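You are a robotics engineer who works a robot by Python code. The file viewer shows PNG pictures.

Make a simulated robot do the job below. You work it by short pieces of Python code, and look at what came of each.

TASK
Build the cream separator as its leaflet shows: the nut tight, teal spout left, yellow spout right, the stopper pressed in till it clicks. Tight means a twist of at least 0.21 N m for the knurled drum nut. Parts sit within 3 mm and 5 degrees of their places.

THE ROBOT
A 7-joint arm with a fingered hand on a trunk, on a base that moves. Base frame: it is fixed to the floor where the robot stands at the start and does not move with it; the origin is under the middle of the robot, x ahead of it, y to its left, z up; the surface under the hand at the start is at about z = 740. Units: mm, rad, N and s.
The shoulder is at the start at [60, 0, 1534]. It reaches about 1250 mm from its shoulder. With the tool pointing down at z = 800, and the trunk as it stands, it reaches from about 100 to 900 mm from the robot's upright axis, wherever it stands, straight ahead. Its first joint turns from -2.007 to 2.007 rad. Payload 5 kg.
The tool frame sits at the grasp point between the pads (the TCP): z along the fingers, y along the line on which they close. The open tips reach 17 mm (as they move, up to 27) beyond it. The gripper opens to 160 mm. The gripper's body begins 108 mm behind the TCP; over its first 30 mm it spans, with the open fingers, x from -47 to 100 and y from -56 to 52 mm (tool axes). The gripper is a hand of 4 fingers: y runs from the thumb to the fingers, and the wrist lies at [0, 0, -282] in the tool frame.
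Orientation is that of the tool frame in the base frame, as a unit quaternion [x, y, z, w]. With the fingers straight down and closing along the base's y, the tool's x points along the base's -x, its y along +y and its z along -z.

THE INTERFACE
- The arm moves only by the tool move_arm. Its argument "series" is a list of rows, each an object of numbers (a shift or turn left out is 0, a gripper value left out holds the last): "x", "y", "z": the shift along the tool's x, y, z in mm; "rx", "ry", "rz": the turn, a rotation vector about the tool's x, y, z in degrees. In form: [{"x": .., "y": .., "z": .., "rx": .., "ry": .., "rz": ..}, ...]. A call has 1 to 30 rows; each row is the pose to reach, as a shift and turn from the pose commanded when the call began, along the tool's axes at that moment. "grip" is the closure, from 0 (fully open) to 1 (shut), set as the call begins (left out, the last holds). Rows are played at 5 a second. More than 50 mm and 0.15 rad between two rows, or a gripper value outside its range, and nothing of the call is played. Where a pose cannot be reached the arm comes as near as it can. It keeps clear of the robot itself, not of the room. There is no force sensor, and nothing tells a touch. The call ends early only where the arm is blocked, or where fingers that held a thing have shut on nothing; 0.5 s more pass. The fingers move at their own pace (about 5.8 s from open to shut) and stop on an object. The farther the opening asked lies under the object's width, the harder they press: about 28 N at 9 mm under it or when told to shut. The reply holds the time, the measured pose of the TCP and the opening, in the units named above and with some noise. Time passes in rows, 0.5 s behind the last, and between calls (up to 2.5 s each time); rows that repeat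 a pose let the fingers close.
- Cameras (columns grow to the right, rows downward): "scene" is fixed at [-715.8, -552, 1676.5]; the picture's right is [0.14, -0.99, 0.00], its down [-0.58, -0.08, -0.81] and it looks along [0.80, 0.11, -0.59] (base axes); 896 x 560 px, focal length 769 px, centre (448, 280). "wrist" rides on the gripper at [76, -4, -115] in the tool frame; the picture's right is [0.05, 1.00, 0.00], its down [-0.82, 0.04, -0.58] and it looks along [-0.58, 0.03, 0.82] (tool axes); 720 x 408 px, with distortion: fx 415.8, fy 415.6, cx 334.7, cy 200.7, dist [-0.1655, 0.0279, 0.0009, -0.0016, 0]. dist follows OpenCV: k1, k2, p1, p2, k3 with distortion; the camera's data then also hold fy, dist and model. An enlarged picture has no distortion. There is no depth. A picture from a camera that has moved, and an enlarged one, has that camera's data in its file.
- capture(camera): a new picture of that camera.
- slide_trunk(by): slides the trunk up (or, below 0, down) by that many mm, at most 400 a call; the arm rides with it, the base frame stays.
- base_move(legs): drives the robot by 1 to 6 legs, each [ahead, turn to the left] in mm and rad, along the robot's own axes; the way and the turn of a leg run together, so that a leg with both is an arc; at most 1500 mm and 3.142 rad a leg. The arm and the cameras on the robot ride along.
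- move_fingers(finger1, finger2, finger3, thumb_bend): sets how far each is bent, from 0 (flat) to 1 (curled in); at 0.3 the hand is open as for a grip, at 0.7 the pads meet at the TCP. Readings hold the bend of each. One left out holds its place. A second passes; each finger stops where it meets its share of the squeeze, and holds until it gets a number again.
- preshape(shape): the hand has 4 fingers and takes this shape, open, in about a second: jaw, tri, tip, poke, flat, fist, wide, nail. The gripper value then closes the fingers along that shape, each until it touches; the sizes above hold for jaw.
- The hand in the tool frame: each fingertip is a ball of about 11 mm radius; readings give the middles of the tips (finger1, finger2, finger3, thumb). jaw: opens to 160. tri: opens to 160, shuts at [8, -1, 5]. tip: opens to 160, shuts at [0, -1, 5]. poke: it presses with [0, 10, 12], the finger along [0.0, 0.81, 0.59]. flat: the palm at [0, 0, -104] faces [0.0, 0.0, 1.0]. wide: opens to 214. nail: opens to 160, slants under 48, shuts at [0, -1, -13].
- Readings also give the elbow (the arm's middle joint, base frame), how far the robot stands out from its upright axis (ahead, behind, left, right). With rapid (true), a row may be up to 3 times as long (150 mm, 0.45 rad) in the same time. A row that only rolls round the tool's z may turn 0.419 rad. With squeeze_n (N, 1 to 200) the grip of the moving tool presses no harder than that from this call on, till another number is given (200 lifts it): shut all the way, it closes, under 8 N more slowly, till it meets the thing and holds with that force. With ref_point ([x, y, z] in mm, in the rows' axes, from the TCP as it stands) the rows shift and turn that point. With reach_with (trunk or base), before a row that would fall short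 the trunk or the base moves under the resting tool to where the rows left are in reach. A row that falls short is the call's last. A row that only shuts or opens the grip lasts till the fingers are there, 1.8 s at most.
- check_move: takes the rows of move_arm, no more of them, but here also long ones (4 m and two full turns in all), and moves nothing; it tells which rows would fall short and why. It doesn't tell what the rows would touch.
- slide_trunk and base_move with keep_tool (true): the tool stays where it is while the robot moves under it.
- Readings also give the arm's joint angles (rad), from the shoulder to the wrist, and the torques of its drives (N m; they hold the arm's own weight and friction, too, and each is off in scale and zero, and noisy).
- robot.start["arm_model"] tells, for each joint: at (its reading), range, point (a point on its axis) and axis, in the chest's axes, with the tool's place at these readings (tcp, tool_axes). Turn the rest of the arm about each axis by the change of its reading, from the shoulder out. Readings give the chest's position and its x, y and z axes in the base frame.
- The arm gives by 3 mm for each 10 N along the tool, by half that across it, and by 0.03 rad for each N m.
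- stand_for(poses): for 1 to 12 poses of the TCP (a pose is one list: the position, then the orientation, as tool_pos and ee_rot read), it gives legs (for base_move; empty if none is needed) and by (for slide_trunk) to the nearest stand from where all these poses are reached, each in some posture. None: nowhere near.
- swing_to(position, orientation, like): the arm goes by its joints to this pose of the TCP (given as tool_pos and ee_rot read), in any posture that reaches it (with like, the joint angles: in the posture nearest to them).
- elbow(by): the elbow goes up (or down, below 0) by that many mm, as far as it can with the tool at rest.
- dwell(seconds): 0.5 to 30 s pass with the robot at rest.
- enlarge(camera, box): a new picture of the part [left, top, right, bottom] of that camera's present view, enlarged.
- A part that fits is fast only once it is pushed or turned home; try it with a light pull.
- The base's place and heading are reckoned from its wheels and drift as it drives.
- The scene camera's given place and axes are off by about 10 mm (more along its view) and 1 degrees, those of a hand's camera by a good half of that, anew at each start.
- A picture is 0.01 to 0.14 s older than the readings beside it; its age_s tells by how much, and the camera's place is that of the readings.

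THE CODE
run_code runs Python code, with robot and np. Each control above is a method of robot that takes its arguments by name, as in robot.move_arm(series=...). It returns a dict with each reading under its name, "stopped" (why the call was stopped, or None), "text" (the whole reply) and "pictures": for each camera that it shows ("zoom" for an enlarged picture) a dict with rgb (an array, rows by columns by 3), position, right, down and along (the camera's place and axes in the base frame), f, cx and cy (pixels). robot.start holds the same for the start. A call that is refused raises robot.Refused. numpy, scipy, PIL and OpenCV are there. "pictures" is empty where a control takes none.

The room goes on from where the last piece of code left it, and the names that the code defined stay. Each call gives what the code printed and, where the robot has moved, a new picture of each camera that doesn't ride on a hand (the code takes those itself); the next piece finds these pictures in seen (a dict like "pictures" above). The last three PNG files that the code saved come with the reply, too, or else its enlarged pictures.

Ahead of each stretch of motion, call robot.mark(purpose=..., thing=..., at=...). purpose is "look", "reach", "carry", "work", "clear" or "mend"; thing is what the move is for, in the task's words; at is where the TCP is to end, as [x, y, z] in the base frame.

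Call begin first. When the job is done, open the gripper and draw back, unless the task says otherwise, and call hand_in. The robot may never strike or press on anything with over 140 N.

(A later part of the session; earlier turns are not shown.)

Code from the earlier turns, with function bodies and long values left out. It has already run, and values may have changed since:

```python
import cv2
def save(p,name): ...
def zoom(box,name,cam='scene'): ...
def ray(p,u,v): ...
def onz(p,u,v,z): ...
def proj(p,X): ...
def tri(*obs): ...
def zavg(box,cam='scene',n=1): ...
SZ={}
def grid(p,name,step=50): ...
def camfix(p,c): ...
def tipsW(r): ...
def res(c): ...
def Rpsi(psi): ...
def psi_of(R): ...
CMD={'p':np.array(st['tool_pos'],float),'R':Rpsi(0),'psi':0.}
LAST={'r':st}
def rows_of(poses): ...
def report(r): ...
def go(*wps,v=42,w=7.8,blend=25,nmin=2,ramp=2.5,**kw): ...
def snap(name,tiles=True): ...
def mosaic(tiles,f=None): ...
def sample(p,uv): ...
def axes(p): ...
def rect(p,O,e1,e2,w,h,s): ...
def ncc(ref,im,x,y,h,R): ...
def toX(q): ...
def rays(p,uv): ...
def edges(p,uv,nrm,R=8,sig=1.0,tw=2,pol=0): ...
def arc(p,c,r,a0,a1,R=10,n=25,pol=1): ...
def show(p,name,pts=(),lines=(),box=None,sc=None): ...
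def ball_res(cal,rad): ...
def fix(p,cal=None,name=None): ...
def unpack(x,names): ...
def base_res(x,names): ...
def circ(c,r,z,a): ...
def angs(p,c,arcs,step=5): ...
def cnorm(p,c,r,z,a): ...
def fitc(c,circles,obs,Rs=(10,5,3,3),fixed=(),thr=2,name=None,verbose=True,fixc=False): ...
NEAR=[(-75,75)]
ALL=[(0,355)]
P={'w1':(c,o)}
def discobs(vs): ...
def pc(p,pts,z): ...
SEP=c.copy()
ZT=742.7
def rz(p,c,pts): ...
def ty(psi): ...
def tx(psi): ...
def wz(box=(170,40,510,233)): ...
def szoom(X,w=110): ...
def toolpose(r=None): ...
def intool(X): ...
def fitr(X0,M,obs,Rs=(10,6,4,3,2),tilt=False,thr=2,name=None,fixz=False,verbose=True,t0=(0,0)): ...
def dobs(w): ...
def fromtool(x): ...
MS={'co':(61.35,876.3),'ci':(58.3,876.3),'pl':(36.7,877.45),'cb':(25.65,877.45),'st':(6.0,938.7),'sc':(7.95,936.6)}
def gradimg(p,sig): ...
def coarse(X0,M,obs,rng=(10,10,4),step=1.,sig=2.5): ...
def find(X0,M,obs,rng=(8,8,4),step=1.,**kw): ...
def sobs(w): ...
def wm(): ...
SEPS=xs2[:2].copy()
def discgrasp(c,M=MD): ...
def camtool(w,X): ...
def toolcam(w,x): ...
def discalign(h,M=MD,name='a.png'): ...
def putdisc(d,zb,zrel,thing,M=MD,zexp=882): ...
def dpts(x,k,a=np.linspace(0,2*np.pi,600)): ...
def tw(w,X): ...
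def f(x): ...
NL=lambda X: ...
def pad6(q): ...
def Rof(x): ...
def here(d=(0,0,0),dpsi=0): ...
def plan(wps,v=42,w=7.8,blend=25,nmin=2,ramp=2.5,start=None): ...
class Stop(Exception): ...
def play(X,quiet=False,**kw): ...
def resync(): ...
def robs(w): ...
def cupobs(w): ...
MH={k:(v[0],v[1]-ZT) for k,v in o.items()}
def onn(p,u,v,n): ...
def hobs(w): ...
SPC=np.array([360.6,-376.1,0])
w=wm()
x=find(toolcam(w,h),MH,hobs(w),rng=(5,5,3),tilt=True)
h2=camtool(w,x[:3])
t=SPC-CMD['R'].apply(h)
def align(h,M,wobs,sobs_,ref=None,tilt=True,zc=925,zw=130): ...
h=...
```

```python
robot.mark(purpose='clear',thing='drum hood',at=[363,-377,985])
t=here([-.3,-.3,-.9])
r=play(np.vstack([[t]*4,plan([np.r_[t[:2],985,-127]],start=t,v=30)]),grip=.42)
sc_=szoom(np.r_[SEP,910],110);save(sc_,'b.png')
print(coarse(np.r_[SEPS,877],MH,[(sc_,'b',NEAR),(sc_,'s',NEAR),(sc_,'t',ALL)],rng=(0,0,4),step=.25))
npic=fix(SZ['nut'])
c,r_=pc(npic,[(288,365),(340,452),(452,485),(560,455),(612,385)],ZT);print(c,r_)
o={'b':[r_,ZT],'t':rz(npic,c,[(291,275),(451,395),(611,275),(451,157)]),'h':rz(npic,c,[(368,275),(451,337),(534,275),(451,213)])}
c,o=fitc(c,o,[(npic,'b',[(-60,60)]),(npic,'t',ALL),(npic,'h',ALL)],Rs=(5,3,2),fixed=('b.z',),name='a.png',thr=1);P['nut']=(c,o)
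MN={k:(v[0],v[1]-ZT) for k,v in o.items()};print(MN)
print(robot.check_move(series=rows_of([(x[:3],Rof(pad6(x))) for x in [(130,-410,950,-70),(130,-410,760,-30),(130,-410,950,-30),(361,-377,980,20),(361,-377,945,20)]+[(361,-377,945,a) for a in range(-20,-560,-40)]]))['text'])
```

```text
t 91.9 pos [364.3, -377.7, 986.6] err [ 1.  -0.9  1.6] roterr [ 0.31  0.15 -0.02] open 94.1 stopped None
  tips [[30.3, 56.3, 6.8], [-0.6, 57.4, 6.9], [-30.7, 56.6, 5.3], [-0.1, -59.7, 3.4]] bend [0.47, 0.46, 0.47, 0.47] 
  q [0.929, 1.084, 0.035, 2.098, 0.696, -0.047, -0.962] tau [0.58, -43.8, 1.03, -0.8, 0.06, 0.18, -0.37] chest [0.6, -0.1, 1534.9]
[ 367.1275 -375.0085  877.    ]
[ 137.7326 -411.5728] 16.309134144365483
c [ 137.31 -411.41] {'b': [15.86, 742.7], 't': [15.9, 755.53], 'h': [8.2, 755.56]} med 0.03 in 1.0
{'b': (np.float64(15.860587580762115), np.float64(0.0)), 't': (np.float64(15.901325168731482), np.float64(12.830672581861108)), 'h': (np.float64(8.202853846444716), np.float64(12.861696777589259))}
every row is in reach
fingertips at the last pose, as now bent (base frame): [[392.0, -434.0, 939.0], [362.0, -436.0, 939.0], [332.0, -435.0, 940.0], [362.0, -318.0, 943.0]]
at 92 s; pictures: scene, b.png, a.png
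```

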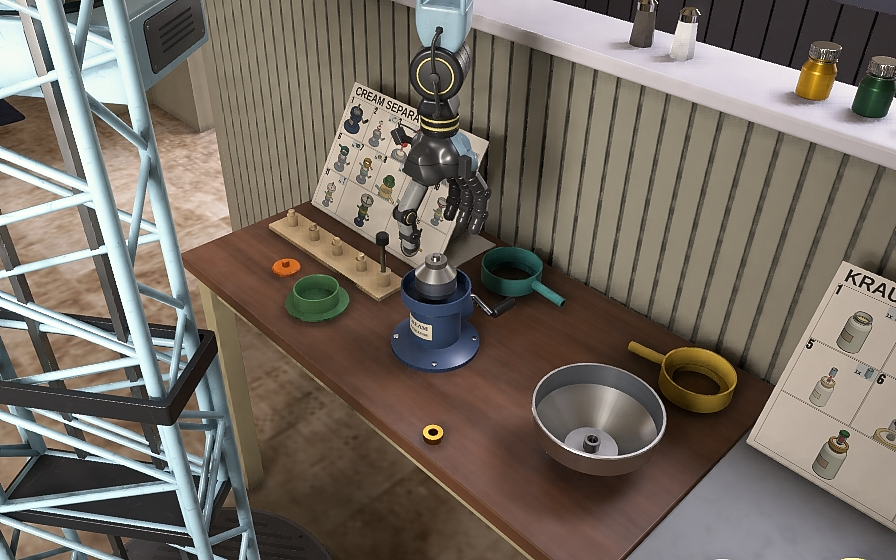

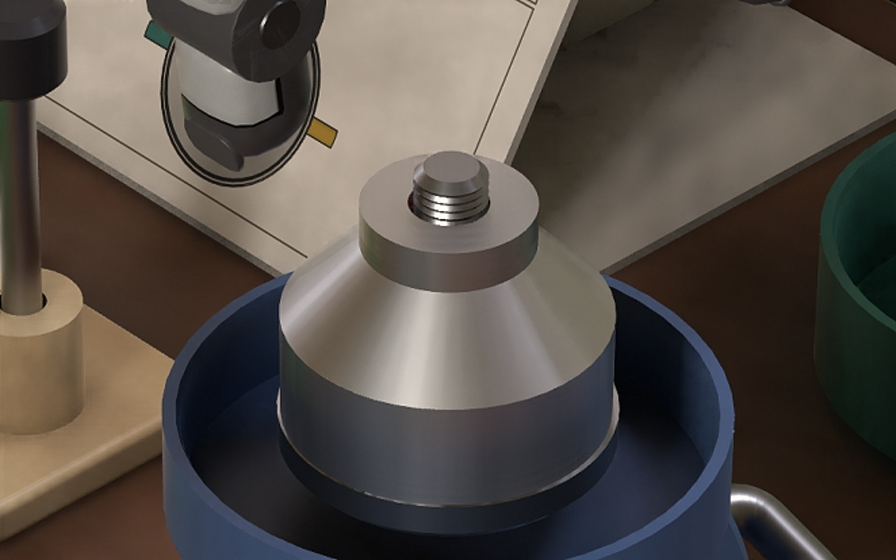

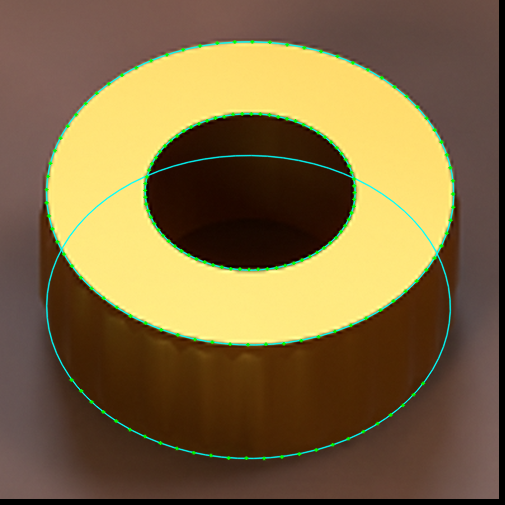

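```python
g=np.r_[P['nut'][0]+[-7,0],765]
X=plan([(g[0]+20,g[1]-15,965,-70),(g[0],g[1],850,-15),(*g,0)],blend=[80,40],ramp=3.5,v=38)
ck=robot.check_move(series=rows_of([(x[:3],Rof(x)) for x in X]));print(len(X),ck['text'])
assert 'every row' in ck['text']
robot.mark(purpose='reach',thing='knurled drum nut',at=[g[0],g[1],742])
r=robot.preshape(shape='nail');LAST['r']=r;report(r)
r=play(X,grip=0.72)
print(r['text'])
w=wm();show(w,'a.png');sc_=szoom(np.r_[P['nut'][0],770],110);save(sc_,'b.png');save(snap('n1',False),'c.png')
def nobs(w): return [(w,'b',[(-60,60)]),(w,'t',ALL),(w,'h',ALL)]
x=find(toolcam(w,[0,0,26]),MN,nobs(w),rng=(10,10,5));h=camtool(w,x[:3]);print(h)
```

```text
19 every row is in reach
fingertips at the last pose, as now bent (base frame): [[101.0, -356.0, 760.0], [131.0, -354.0, 760.0], [161.0, -355.0, 761.0], [131.0, -472.0, 763.0]]
t 92.8 pos [364.6, -377.4, 986.9] err [ 1.3 -0.6  1.9] roterr [ 0.31  0.15 -0.02] open 159.1 stopped None
  tips [[30.3, 121.1, -12.2], [0.5, 89.8, 5.5], [-29.7, 118.0, -10.2], [0.0, -90.8, 5.3]] bend [0.03, 0.3, 0.08, 0.31] 
  q [0.927, 1.082, 0.035, 2.098, 0.698, -0.045, -0.962] tau [1.84, -43.2, 0.8, -1.14, -0.02, 0.11, -0.41] chest [0.6, -0.1, 1534.9]
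t 97.0 pos [131.5, -411.2, 766.1] err [1.2 0.2 1.1] roterr [0.23 0.11 0.11] open 46.4 stopped None
  tips [[30.0, 125.2, -14.7], [0.2, 32.0, -11.7], [-30.3, 124.7, -14.3], [0.1, -34.6, -14.1]] bend [0.01, 0.63, 0.01, 0.47] 
  q [1.182, 1.567, -0.183, 1.862, -0.581, -0.333, -2.203] tau [0.73, -41.23, -2.73, 4.12, -0.04, 0.18, -0.24] chest [0.5, -0.3, 1535.6]
t: 97.0
tool_pos: [131.5, -411.2, 766.1]
ee_rot: [-0.001, 1.0, 0.002, -0.001]
opening: 46.4
shape: nail
bend: [0.01, 0.63, 0.01, 0.47]
fingertips: [[30.0, 125.2, -14.7], [0.2, 32.0, -11.7], [-30.3, 124.7, -14.3], [0.1, -34.6, -14.1]]
joint angles: [1.182, 1.567, -0.183, 1.862, -0.581, -0.333, -2.203]
joint torques: [0.73, -41.23, -2.73, 4.12, -0.04, 0.18, -0.24]
elbow: [243.7, -464.9, 1494.6]
joints allow a turn about the tool's z of: [3.316, -1.745]
trunk travel left (down, up): [-889.0, 101.0]
robot x, y, heading: [-3.2, 0.2, -0.002]
stands out: [325.0, 310.0, 350.0, 549.0]
chest position: [0.5, -0.3, 1535.6]
chest axes: [[1.0, 0.0, 0.0], [0.0, 1.0, 0.0004], [0.0, -0.0004, 1.0]]
fit [ 130.78 -411.64  739.2     0.      0.  ] in 1.0 211 tool [ 0.67 -0.55 26.89]
[ 0.0192 -0.4918 26.6332]
at 97 s; pictures: scene, a.png, b.png, c.png
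```

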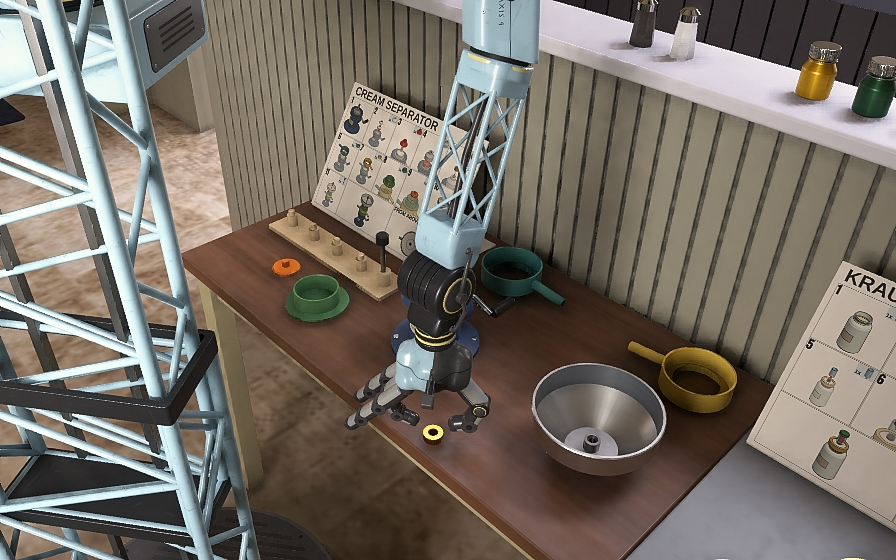

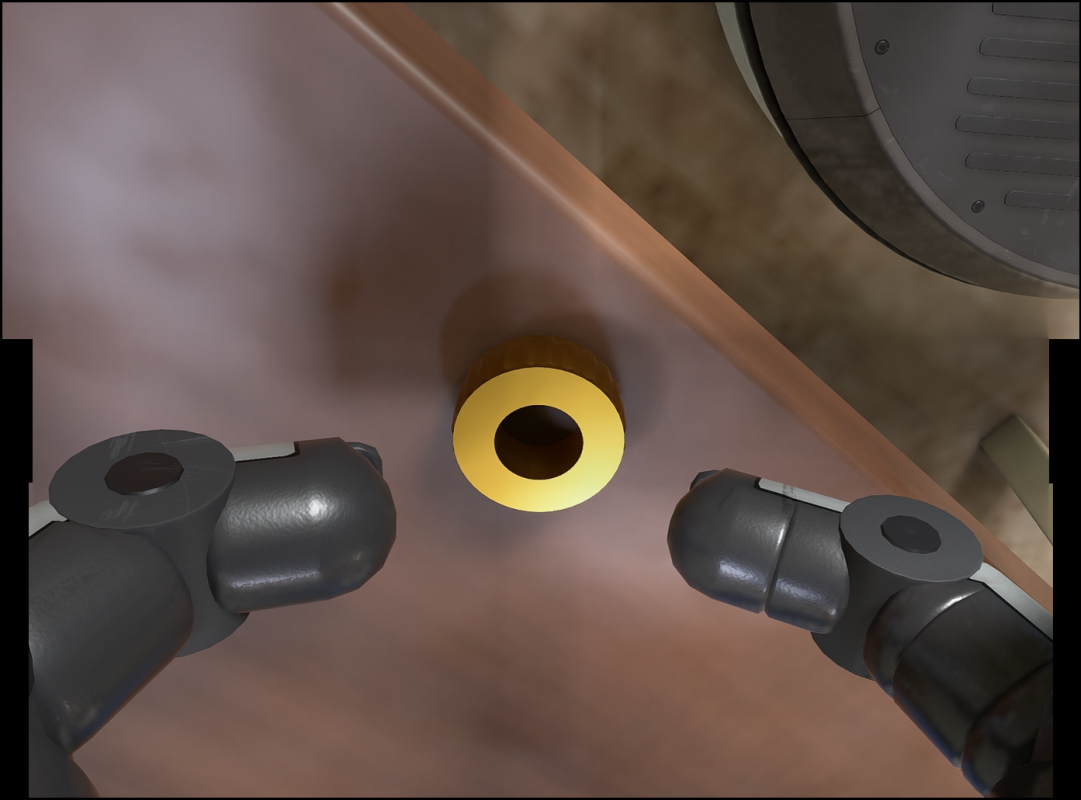

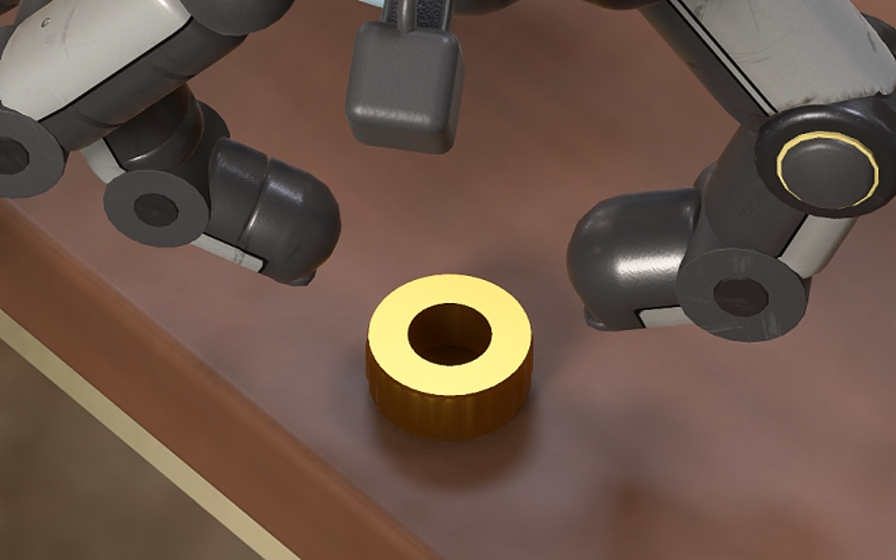

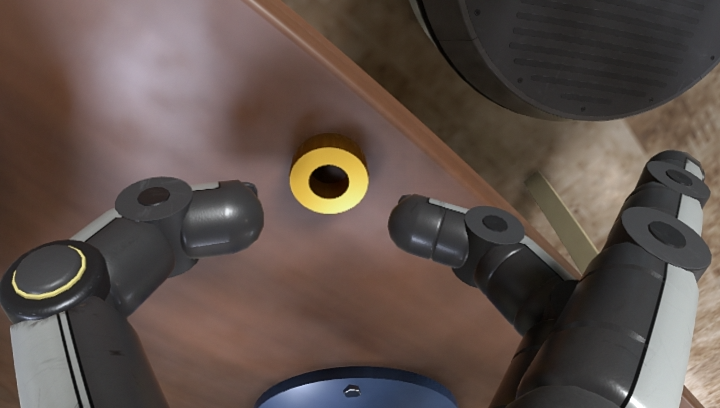

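```python
r=go(here([0,.2,-27]),v=9)
w=wm();x=find(toolcam(w,[0,0,0]),MN,nobs(w),rng=(4,4,4));h=camtool(w,x[:3]);print(h);save(szoom(np.r_[P['nut'][0],765],110),'c.png')
assert abs(h[0])<2 and abs(h[2])<1.5
r=play(np.array([here()]),grip=1,squeeze_n=5)
w=wm();x=find(toolcam(w,h),MN,nobs(w),rng=(4,4,3),tilt=True);h=camtool(w,x[:3]);print(h);show(w,'a.png');save(szoom(np.r_[P['nut'][0],765],110),'b.png')
```

```text
t 98.3 pos [130.8, -412.6, 740.3] err [ 0.5 -1.4  2.3] roterr [0.23 0.11 0.11] open 46.4 stopped None
  tips [[30.0, 125.2, -14.7], [0.2, 32.0, -11.7], [-30.3, 124.7, -14.3], [0.1, -34.6, -14.1]] bend [0.01, 0.63, 0.01, 0.47] 
  q [1.182, 1.62, -0.182, 1.805, -0.583, -0.33, -2.19] tau [0.98, -42.67, -2.33, 3.41, -0.2, 0.28, -0.31] chest [0.6, -0.1, 1535.5]
fit [ 129.62 -411.35  740.25    0.      0.  ] in 0.99 212 tool [1.17 1.25 0.06]
[0.4559 0.0246 0.458 ]
t 100.0 pos [130.7, -412.4, 740.2] err [ 0.4 -1.2  2.2] roterr [0.23 0.11 0.11] open 25.2 stopped None
  tips [[29.4, 112.8, -4.7], [0.0, 21.7, -12.1], [-30.2, 112.7, -6.7], [-0.2, -27.6, -13.7]] bend [0.13, 0.7, 0.12, 0.52] 
  q [1.182, 1.62, -0.182, 1.805, -0.583, -0.33, -2.19] tau [1.45, -42.64, -2.6, 3.53, -0.21, 0.29, -0.26] chest [0.6, -0.1, 1535.5]
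fit [ 129.84 -413.77  740.61   -0.8    -0.55] in 0.99 197 tool [ 0.87 -1.36 -0.41]
[ 0.2448 -2.5724  0.0762]
at 100 s; pictures: scene, c.png, a.png, b.png
```

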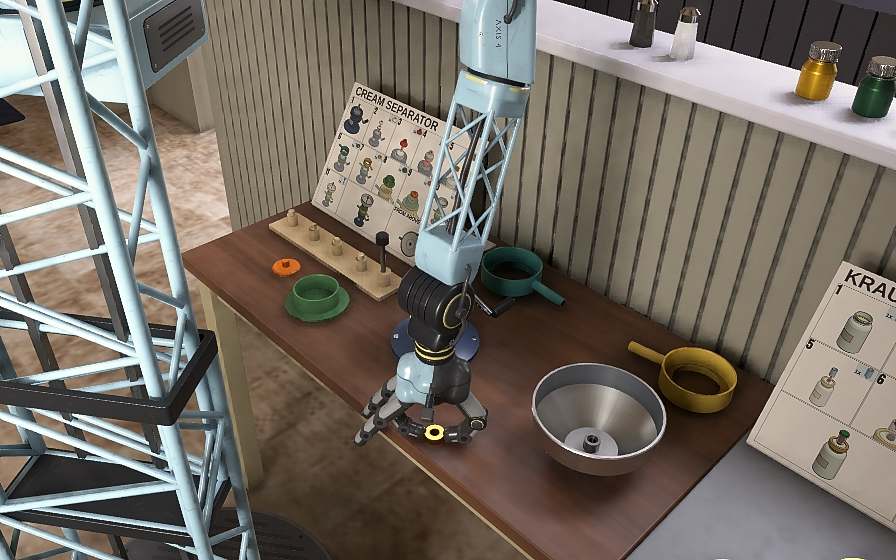

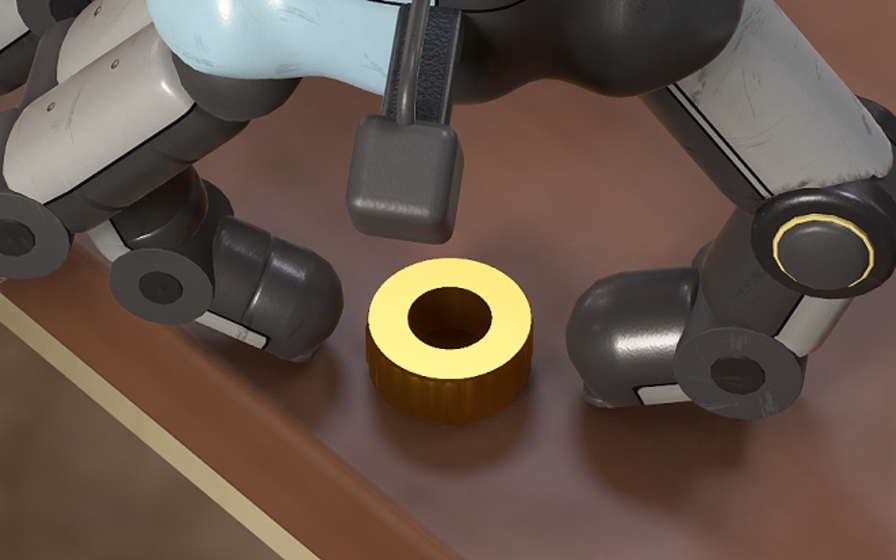

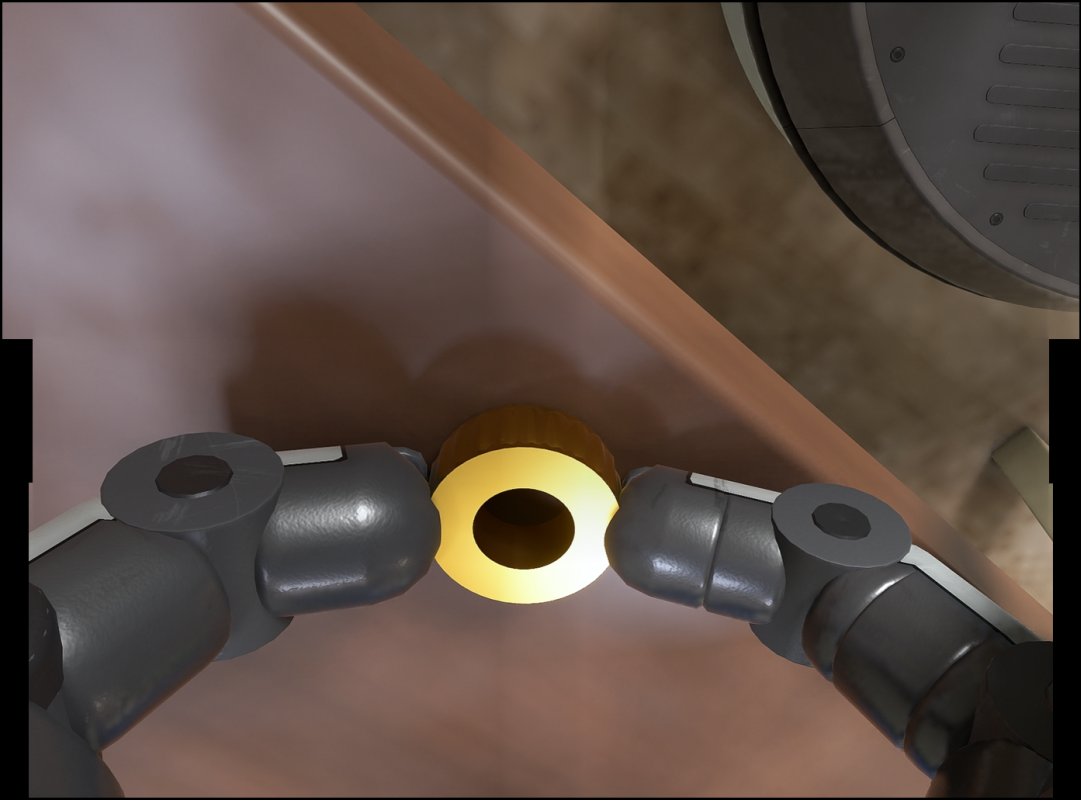

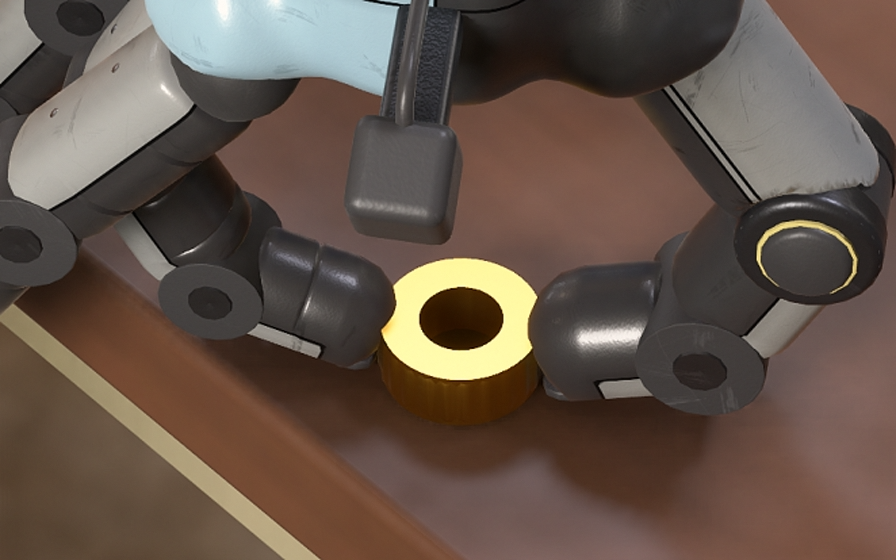

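```python
robot.mark(purpose='carry',thing='knurled drum nut',at=[361,-374,936])
r=go(here([0,0,32]),v=8,ramp=1.5)
w=wm();x=find(toolcam(w,h),MN,nobs(w),rng=(4,4,3),tilt=True);h=camtool(w,x[:3]);print(h);show(w,'a.png');save(szoom(CMD['p']+[0,0,20],130),'b.png')
```

```text
t 101.4 pos [132.2, -411.8, 771.9] err [ 1.9 -0.6  1.9] roterr [0.11 0.11 0.11] open 24.7 stopped None
  tips [[29.4, 99.5, 2.3], [0.0, 21.7, -12.1], [-30.3, 101.1, 1.4], [-0.2, -27.6, -13.7]] bend [0.23, 0.7, 0.21, 0.52] 
  q [1.173, 1.557, -0.19, 1.874, -0.593, -0.34, -2.182] tau [0.8, -41.51, -2.16, 3.31, -0.1, 0.33, -0.25] chest [0.4, -0.1, 1535.5]
fit [ 130.88 -414.62  773.13   -0.64   -0.73] in 0.99 197 tool [ 1.32 -2.82 -1.23]
[ 0.181  -2.5075  0.2975]
at 101 s; pictures: scene, a.png, b.png
```

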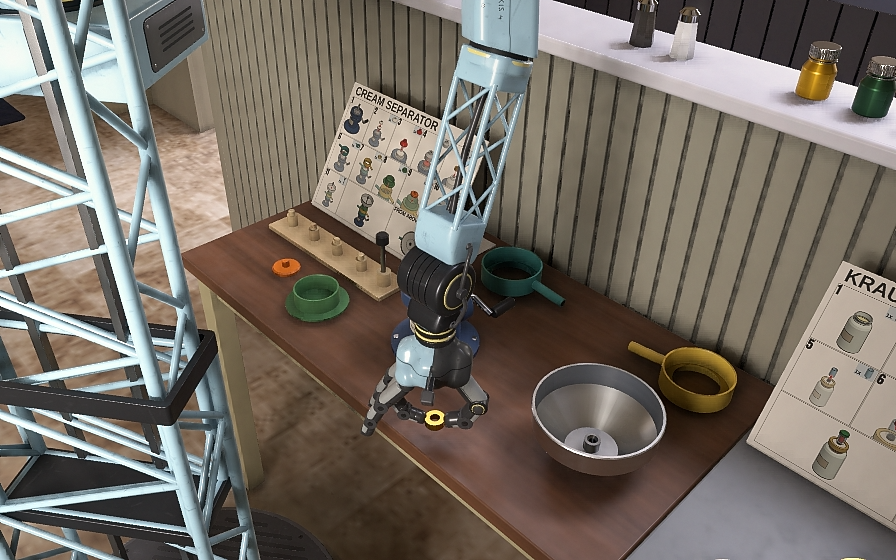

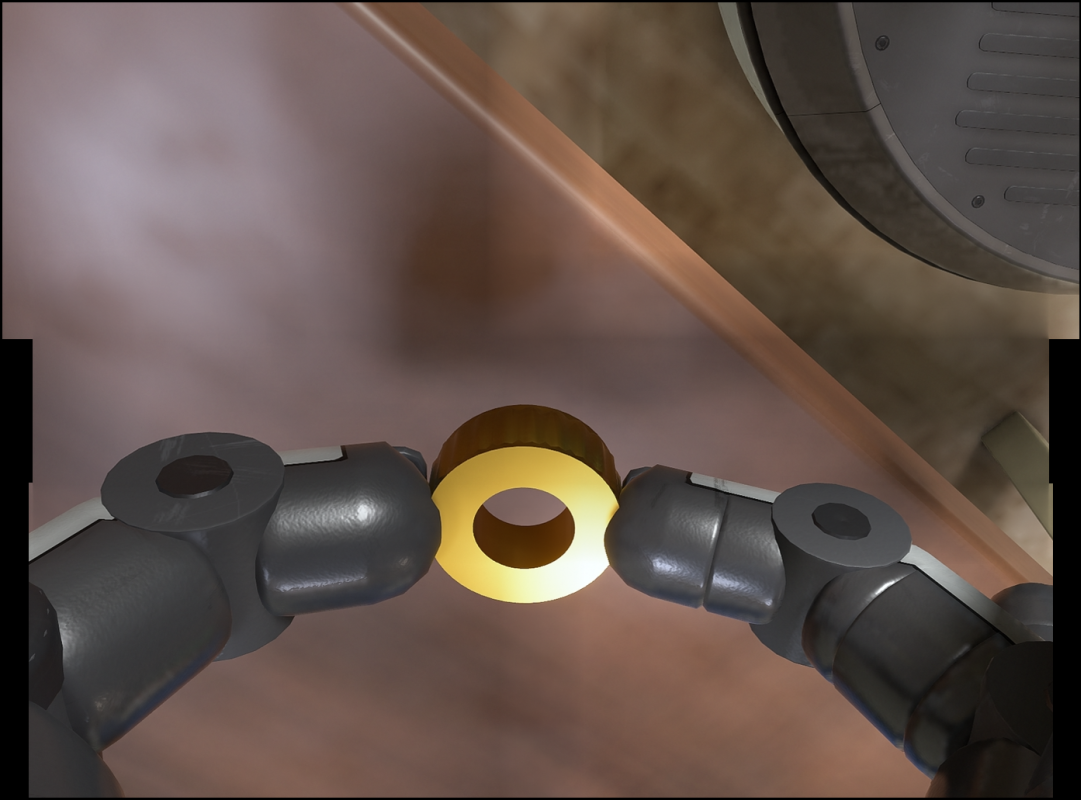

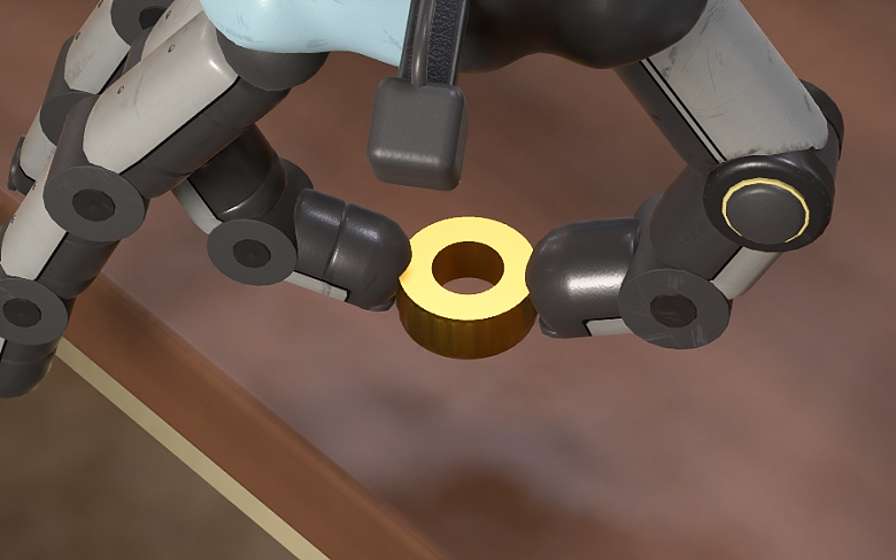

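```python
SPC=np.array([361.0,-375.8,0])
t=SPC-CMD['R'].apply(h)
r=go(here([15,0,210]),(t[0]-8,t[1],990,0),(t[0],t[1],950,0),blend=[90,30],ramp=3.5,v=38)
def refhood(w):
    M=dict(MS);M['s']=(35.7,877.3+24.84);return M,[(w,'co',[(-80,80)]),(w,'ci',[(-80,80)]),(w,'s',[(-80,80)])]
h,d1,d2,zb=align(h,MN,nobs,nobs,ref=refhood,zc=935,zw=130);print(r['text'])
```

```text
t 104.6 pos [361.9, -374.0, 950.6] err [ 0.7 -0.7  0.6] roterr [0.23 0.23 0.  ] open 24.7 stopped None
  tips [[29.4, 99.5, 2.3], [0.0, 21.7, -12.1], [-30.3, 101.1, 1.4], [-0.2, -27.6, -13.7]] bend [0.23, 0.7, 0.21, 0.52] 
  q [0.85, 1.161, -0.042, 2.061, -0.461, -0.084, -1.979] tau [1.16, -42.87, -0.04, -0.04, -0.14, 0.24, -0.35] chest [1.5, 0.3, 1534.7]
fit [ 361.65 -375.84   -1.49    0.      0.  ] in 0.84 114 tool [ -3.56  -5.65 952.07]
fit [ 360.26 -375.5   950.19   -0.74   -0.69] in 0.9 196 tool [ 1.64 -1.5   0.41]
fit [ 365.6  -374.62  951.68   -0.74   -0.69] in 1.0 193 tool [-3.69 -0.62 -1.09]
in hand [ 0.1879 -2.5333  0.2747] wrist [ 1.3923 -0.3392] scene [ 1.5321 -0.3854] bottom 951.6776293240118
t: 104.6
tool_pos: [361.9, -374.0, 950.6]
ee_rot: [0.0, 1.0, 0.002, -0.002]
opening: 24.7
shape: nail
bend: [0.23, 0.7, 0.21, 0.52]
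fingertips: [[29.4, 99.5, 2.3], [0.0, 21.7, -12.1], [-30.3, 101.1, 1.4], [-0.2, -27.6, -13.7]]
joint angles: [0.85, 1.161, -0.042, 2.061, -0.461, -0.084, -1.979]
joint torques: [1.16, -42.87, -0.04, -0.04, -0.14, 0.24, -0.35]
elbow: [372.4, -359.0, 1696.8]
joints allow a turn about the tool's z of: [6.283, -2.443]
trunk travel left (down, up): [-889.0, 101.0]
robot x, y, heading: [-3.2, 0.2, -0.002]
stands out: [460.0, 310.0, 350.0, 466.0]
chest position: [1.5, 0.3, 1534.7]
chest axes: [[1.0, 0.0, -0.0001], [0.0, 1.0, 0.0001], [0.0001, -0.0001, 1.0]]
at 105 s; pictures: scene, a.png, b.png
```

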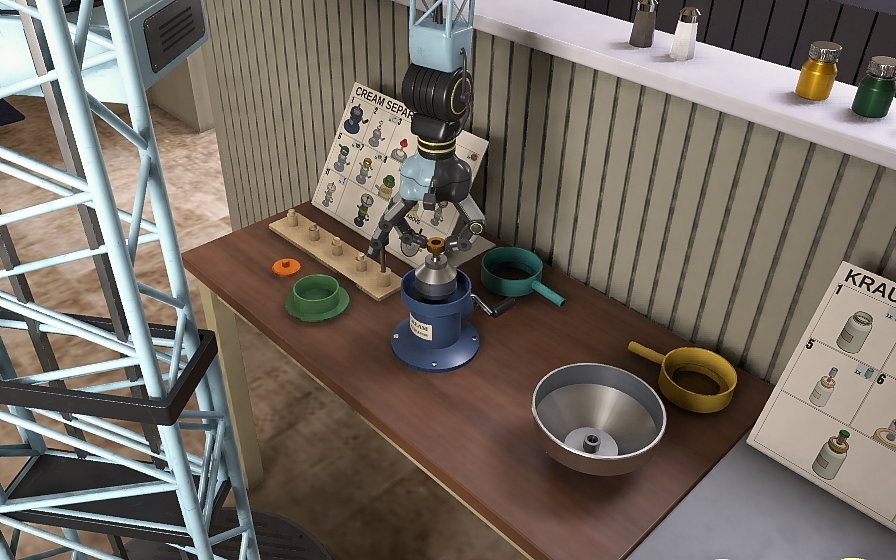

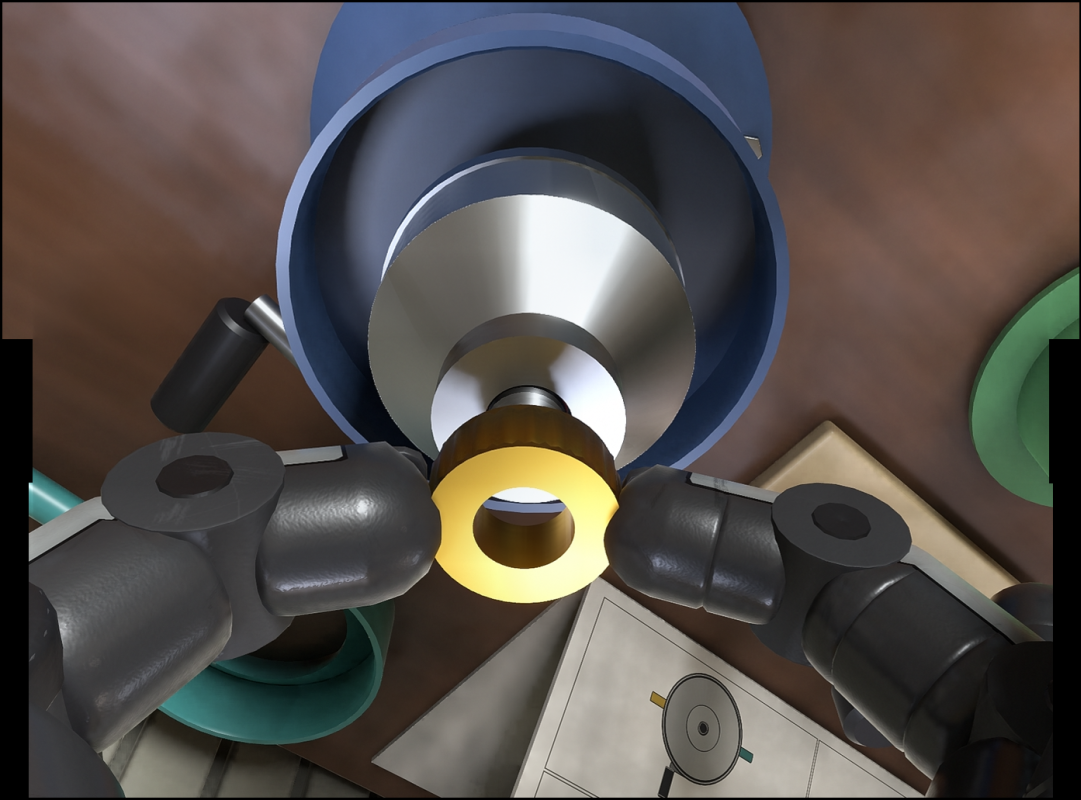

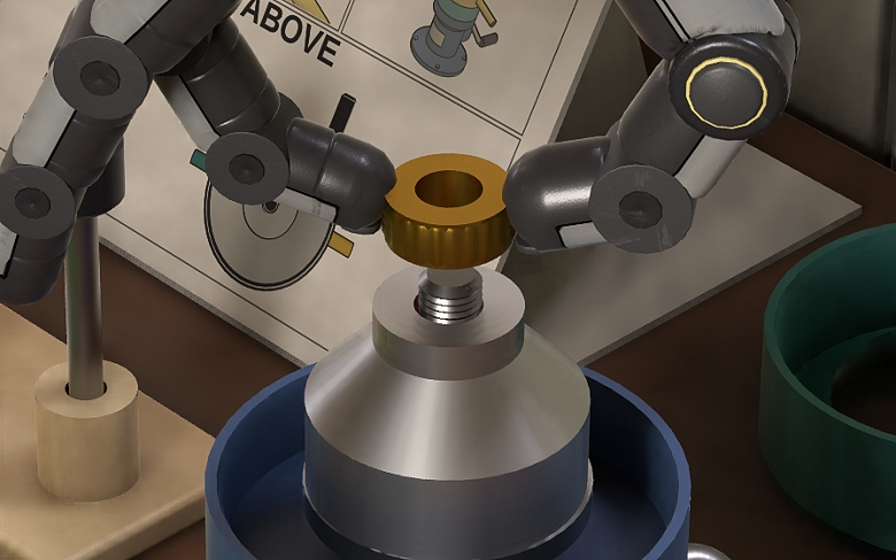

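```python
r=go(here([1.4,-.35,-7]),here([1.4,-.35,-15.7]),v=4.5,blend=3,ramp=1.5)
h,d1,d2,zb=align(h,MN,nobs,nobs,ref=refhood,zc=935,zw=100)
```

```text
t 106.0 pos [361.8, -374.4, 935.2] err [-0.8 -0.8  0.9] roterr [0.11 0.11 0.11] open 24.9 stopped None
  tips [[29.4, 99.5, 2.3], [-0.1, 20.7, -12.0], [-30.1, 100.8, 2.2], [0.2, -27.8, -12.7]] bend [0.23, 0.7, 0.22, 0.53] 
  q [0.843, 1.192, -0.047, 2.039, -0.461, -0.096, -1.974] tau [1.29, -44.32, -0.44, -0.17, -0.11, 0.41, -0.28] chest [1.5, 0.2, 1534.6]
fit [ 361.96 -376.74   -0.85    0.      0.  ] in 0.84 111 tool [ -2.02  -4.22 936.04]
fit [ 361.84 -376.74  935.11    0.01   -0.08] in 0.99 195 tool [-0.04 -2.34  0.09]
fit [ 367.   -374.93  935.95    0.01   -0.08] in 0.98 192 tool [-5.2  -0.54 -0.76]
in hand [ 0.5815 -2.6789  0.8998] wrist [ 0.1144 -0.0075] scene [ 0.1257 -0.0818] bottom 935.9524447322632
at 106 s; pictures: scene, a.png, b.png
```

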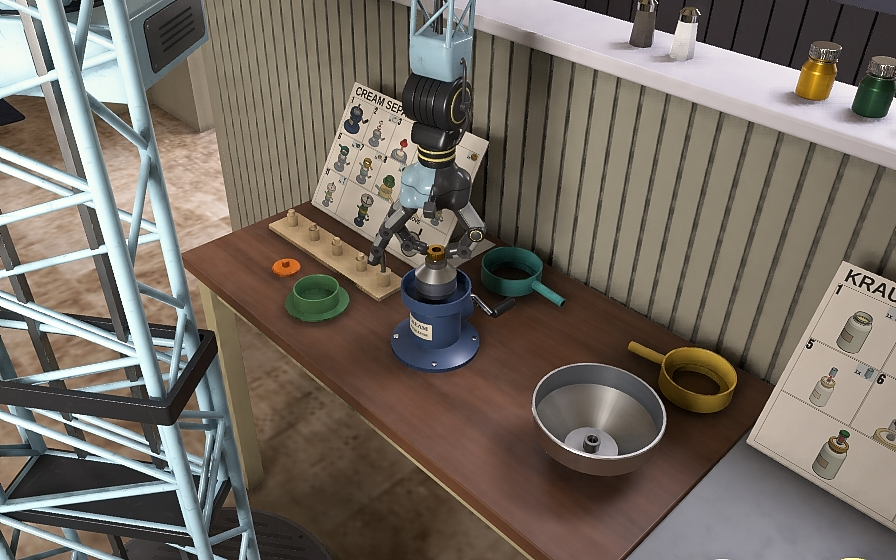

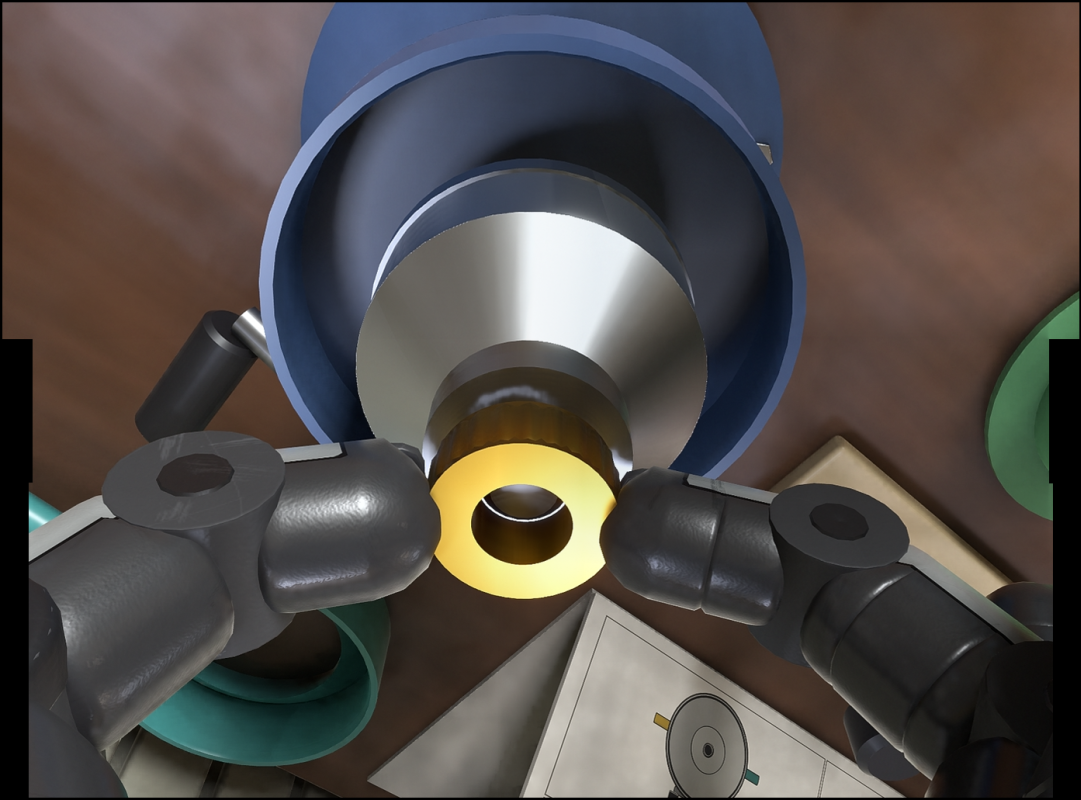

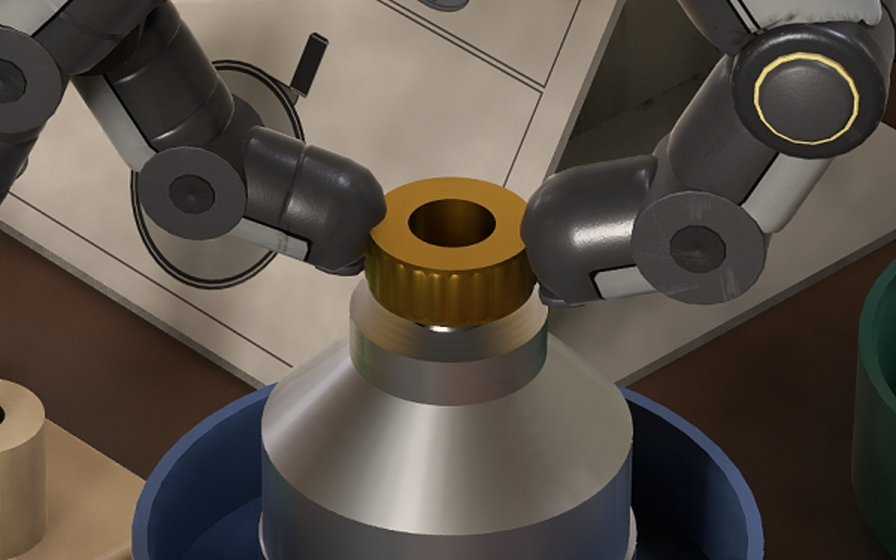

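```python
AX=CMD['p']+CMD['R'].apply([h[0],h[1],0]);HN=np.array([h[0],h[1],0]);print(AX)
def screw(dpsi,dz,w=15,ramp=2,dax=(0,0),**kw):
    global AX
    X=plan([here([0,0,dz],dpsi)],w=w,ramp=ramp);u=(X[:,3]-CMD['psi'])/dpsi
    for x,k in zip(X,u): x[:2]=(AX-Rpsi(x[3]).apply(HN))[:2]+np.array(dax)*min(1,2*k)
    AX=AX+np.r_[dax,0]
    return play(X,**kw)
NS=[]
def nutstate():
    w=wm();sc_=szoom(np.r_[SEP,935],100);save(sc_,'b.png')
    x=find(toolcam(w,h),MN,nobs(w),rng=(4,4,3),verbose=False);hh=camtool(w,x[:3])
    z0=coarse(np.r_[SEPS,933],MN,nobs(sc_)[1:],rng=(0,0,5),step=.25)[2]
    x2=fitr(np.r_[SEPS,z0],MN,nobs(sc_)[1:],Rs=(3,2,2),fixz=True,verbose=False);d=x2[:3]-sc_['position'];t=(SEPS-sc_['position'][:2])@d[:2]/(d[:2]@d[:2]);zs=sc_['position'][2]+t*d[2]
    a=np.radians(np.arange(-70,70,.25));zz=np.arange(11.5,1,-.1)
    X=np.stack([hh[0]+16.2*np.cos(a)[None]+0*zz[:,None],hh[1]+16.2*np.sin(a)[None]+0*zz[:,None],hh[2]-zz[:,None]+0*a[None]],-1)
    wz_=wz((270,170,390,238));strip=sample(wz_,proj(wz_,tw(wz_,X.reshape(-1,3))).reshape(*X.shape[:2],2))
    NS.append((CMD['psi'],zs,hh,strip,LAST['r']['joint torques']));print('psi',CMD['psi'],'nut z (scene)',round(zs,2),'in hand',hh.round(2),'cmd z',CMD['p'][2])
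    show(w,'a.png',box=[300,450,1100,1050])
    def nrm(s): g=s.astype(np.float32).sum(2);g=g/cv2.GaussianBlur(g,(0,0),25);return np.clip((g-1)*400+128,0,255).astype(np.uint8)
    save({'rgb':np.vstack([nrm(n[3]) for n in NS[-7:]])},'c.png');return hh,zs
nutstate()
robot.mark(purpose='work',thing='knurled drum nut',at=[362,-376,929])
r=screw(-120,-1.8,squeeze_n=10)
h,zs=nutstate()
```

```text
[ 361.9995 -376.3213  934.3   ]
psi 0.0 nut z (scene) 935.86 in hand [ 0.62 -2.68  0.86] cmd z 934.3
t 108.3 pos [363.9, -378.3, 934.6] err [-0.1 -0.1  2.1] roterr [ 0.28  0.43 -0.16] open 23.1 stopped None
  tips [[29.8, 95.5, 3.5], [-0.1, 20.4, -12.7], [-30.0, 95.5, 3.3], [-0.2, -27.0, -12.7]] bend [0.26, 0.71, 0.26, 0.53] 
  q [0.942, 1.192, 0.051, 2.026, 0.614, -0.086, -1.011] tau [0.22, -44.3, 3.68, -2.66, -0.13, -0.03, -0.26] chest [0.1, -1.1, 1533.9]
psi -120.0 nut z (scene) 935.21 in hand [ 0.51 -2.88  0.7 ] cmd z 932.5
at 108 s; pictures: scene, b.png, a.png, c.png
```

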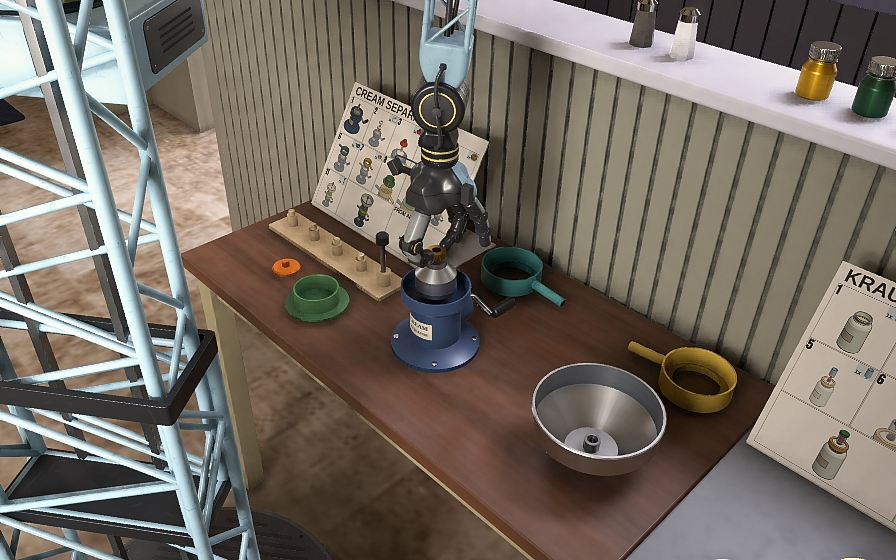

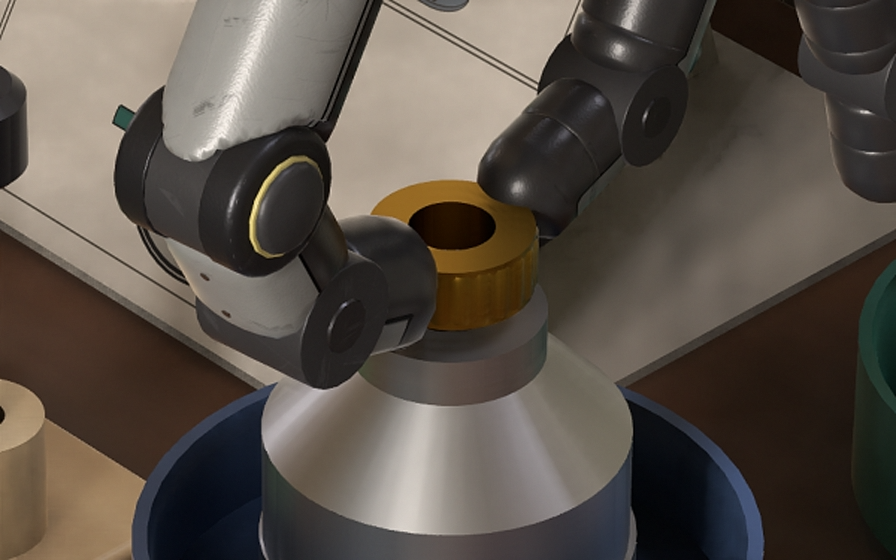

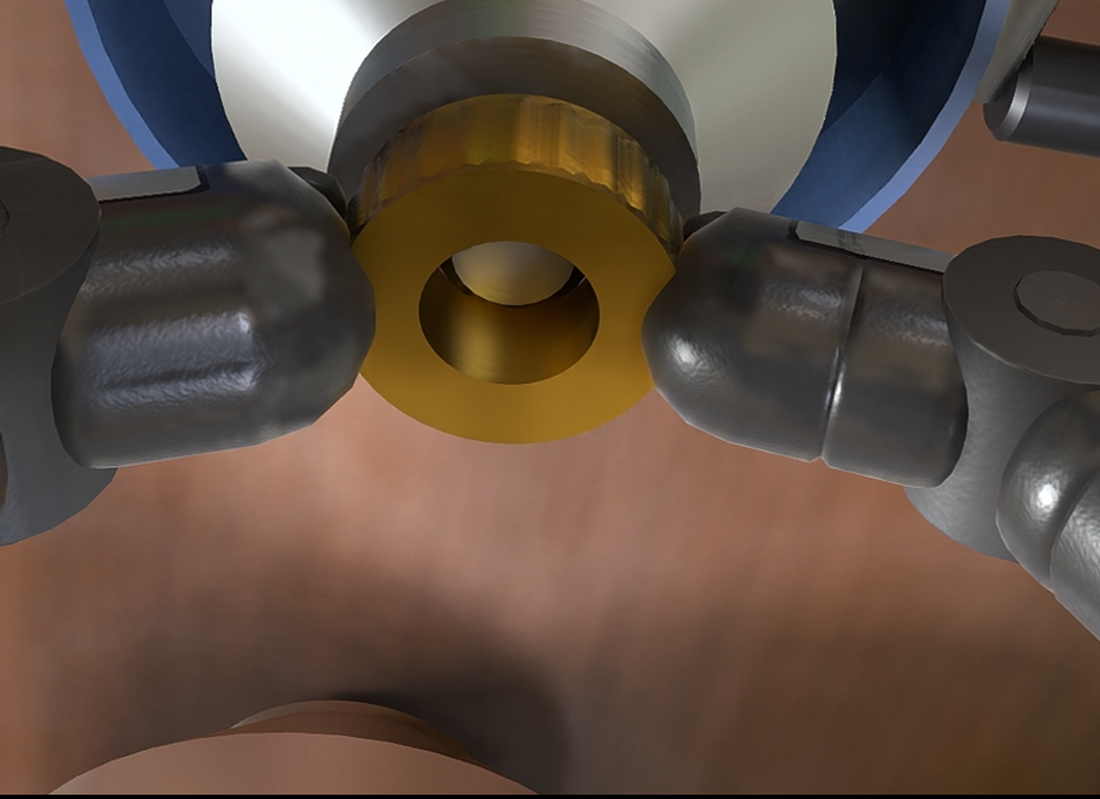

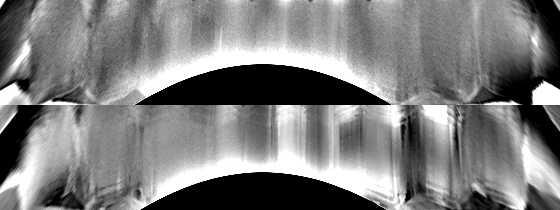

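```python
r=screw(-150,-.85,w=20)
h,zs=nutstate()
print([l for l in r['text'].split('\n') if 'allow' in l])
if np.linalg.norm(h[:2]-HN[:2])<1.5:
    r=screw(-130,-.7,w=20)
    h,zs=nutstate()
    print([l for l in r['text'].split('\n') if 'allow' in l])
```

```text
t 110.6 pos [359.3, -376.3, 932.5] err [-0.  -0.6  0.9] roterr [ 0.08  0.24 -0.  ] open 23.7 stopped None
  tips [[30.6, 93.8, 4.1], [0.0, 20.9, -11.8], [-30.2, 93.7, 4.1], [0.6, -26.4, -14.5]] bend [0.27, 0.71, 0.27, 0.53] 
  q [1.424, 1.333, 0.536, 2.039, 1.25, -0.552, 0.66] tau [1.91, -43.31, 9.05, -0.55, -0.5, 0.02, -0.02] chest [0.2, -1.5, 1533.6]
psi -270.0 nut z (scene) 934.9 in hand [ 0.2  -2.47  0.68] cmd z 931.65
["joints allow a turn about the tool's z of: [2.618, -6.283]"]
t 112.5 pos [364.5, -375.7, 932.8] err [ 0.3 -1.1  1.9] roterr [ 0.29  0.14 -0.13] open 23.5 stopped None
  tips [[30.6, 93.8, 4.1], [0.0, 20.9, -11.8], [-30.2, 93.7, 4.1], [0.6, -26.4, -14.5]] bend [0.27, 0.71, 0.27, 0.53] 
  q [1.733, 1.607, 0.866, 2.03, 1.178, -0.972, 2.704] tau [-0.56, -38.29, 15.42, 3.67, -0.31, 0.92, -0.44] chest [-0.1, -0.5, 1535.4]
psi -400.0 nut z (scene) 933.68 in hand [ 0.38 -2.36  0.71] cmd z 930.9499999999999
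["joints allow a turn about the tool's z of: [0.349, -6.283]"]
at 112 s; pictures: scene, b.png, a.png, c.png
```

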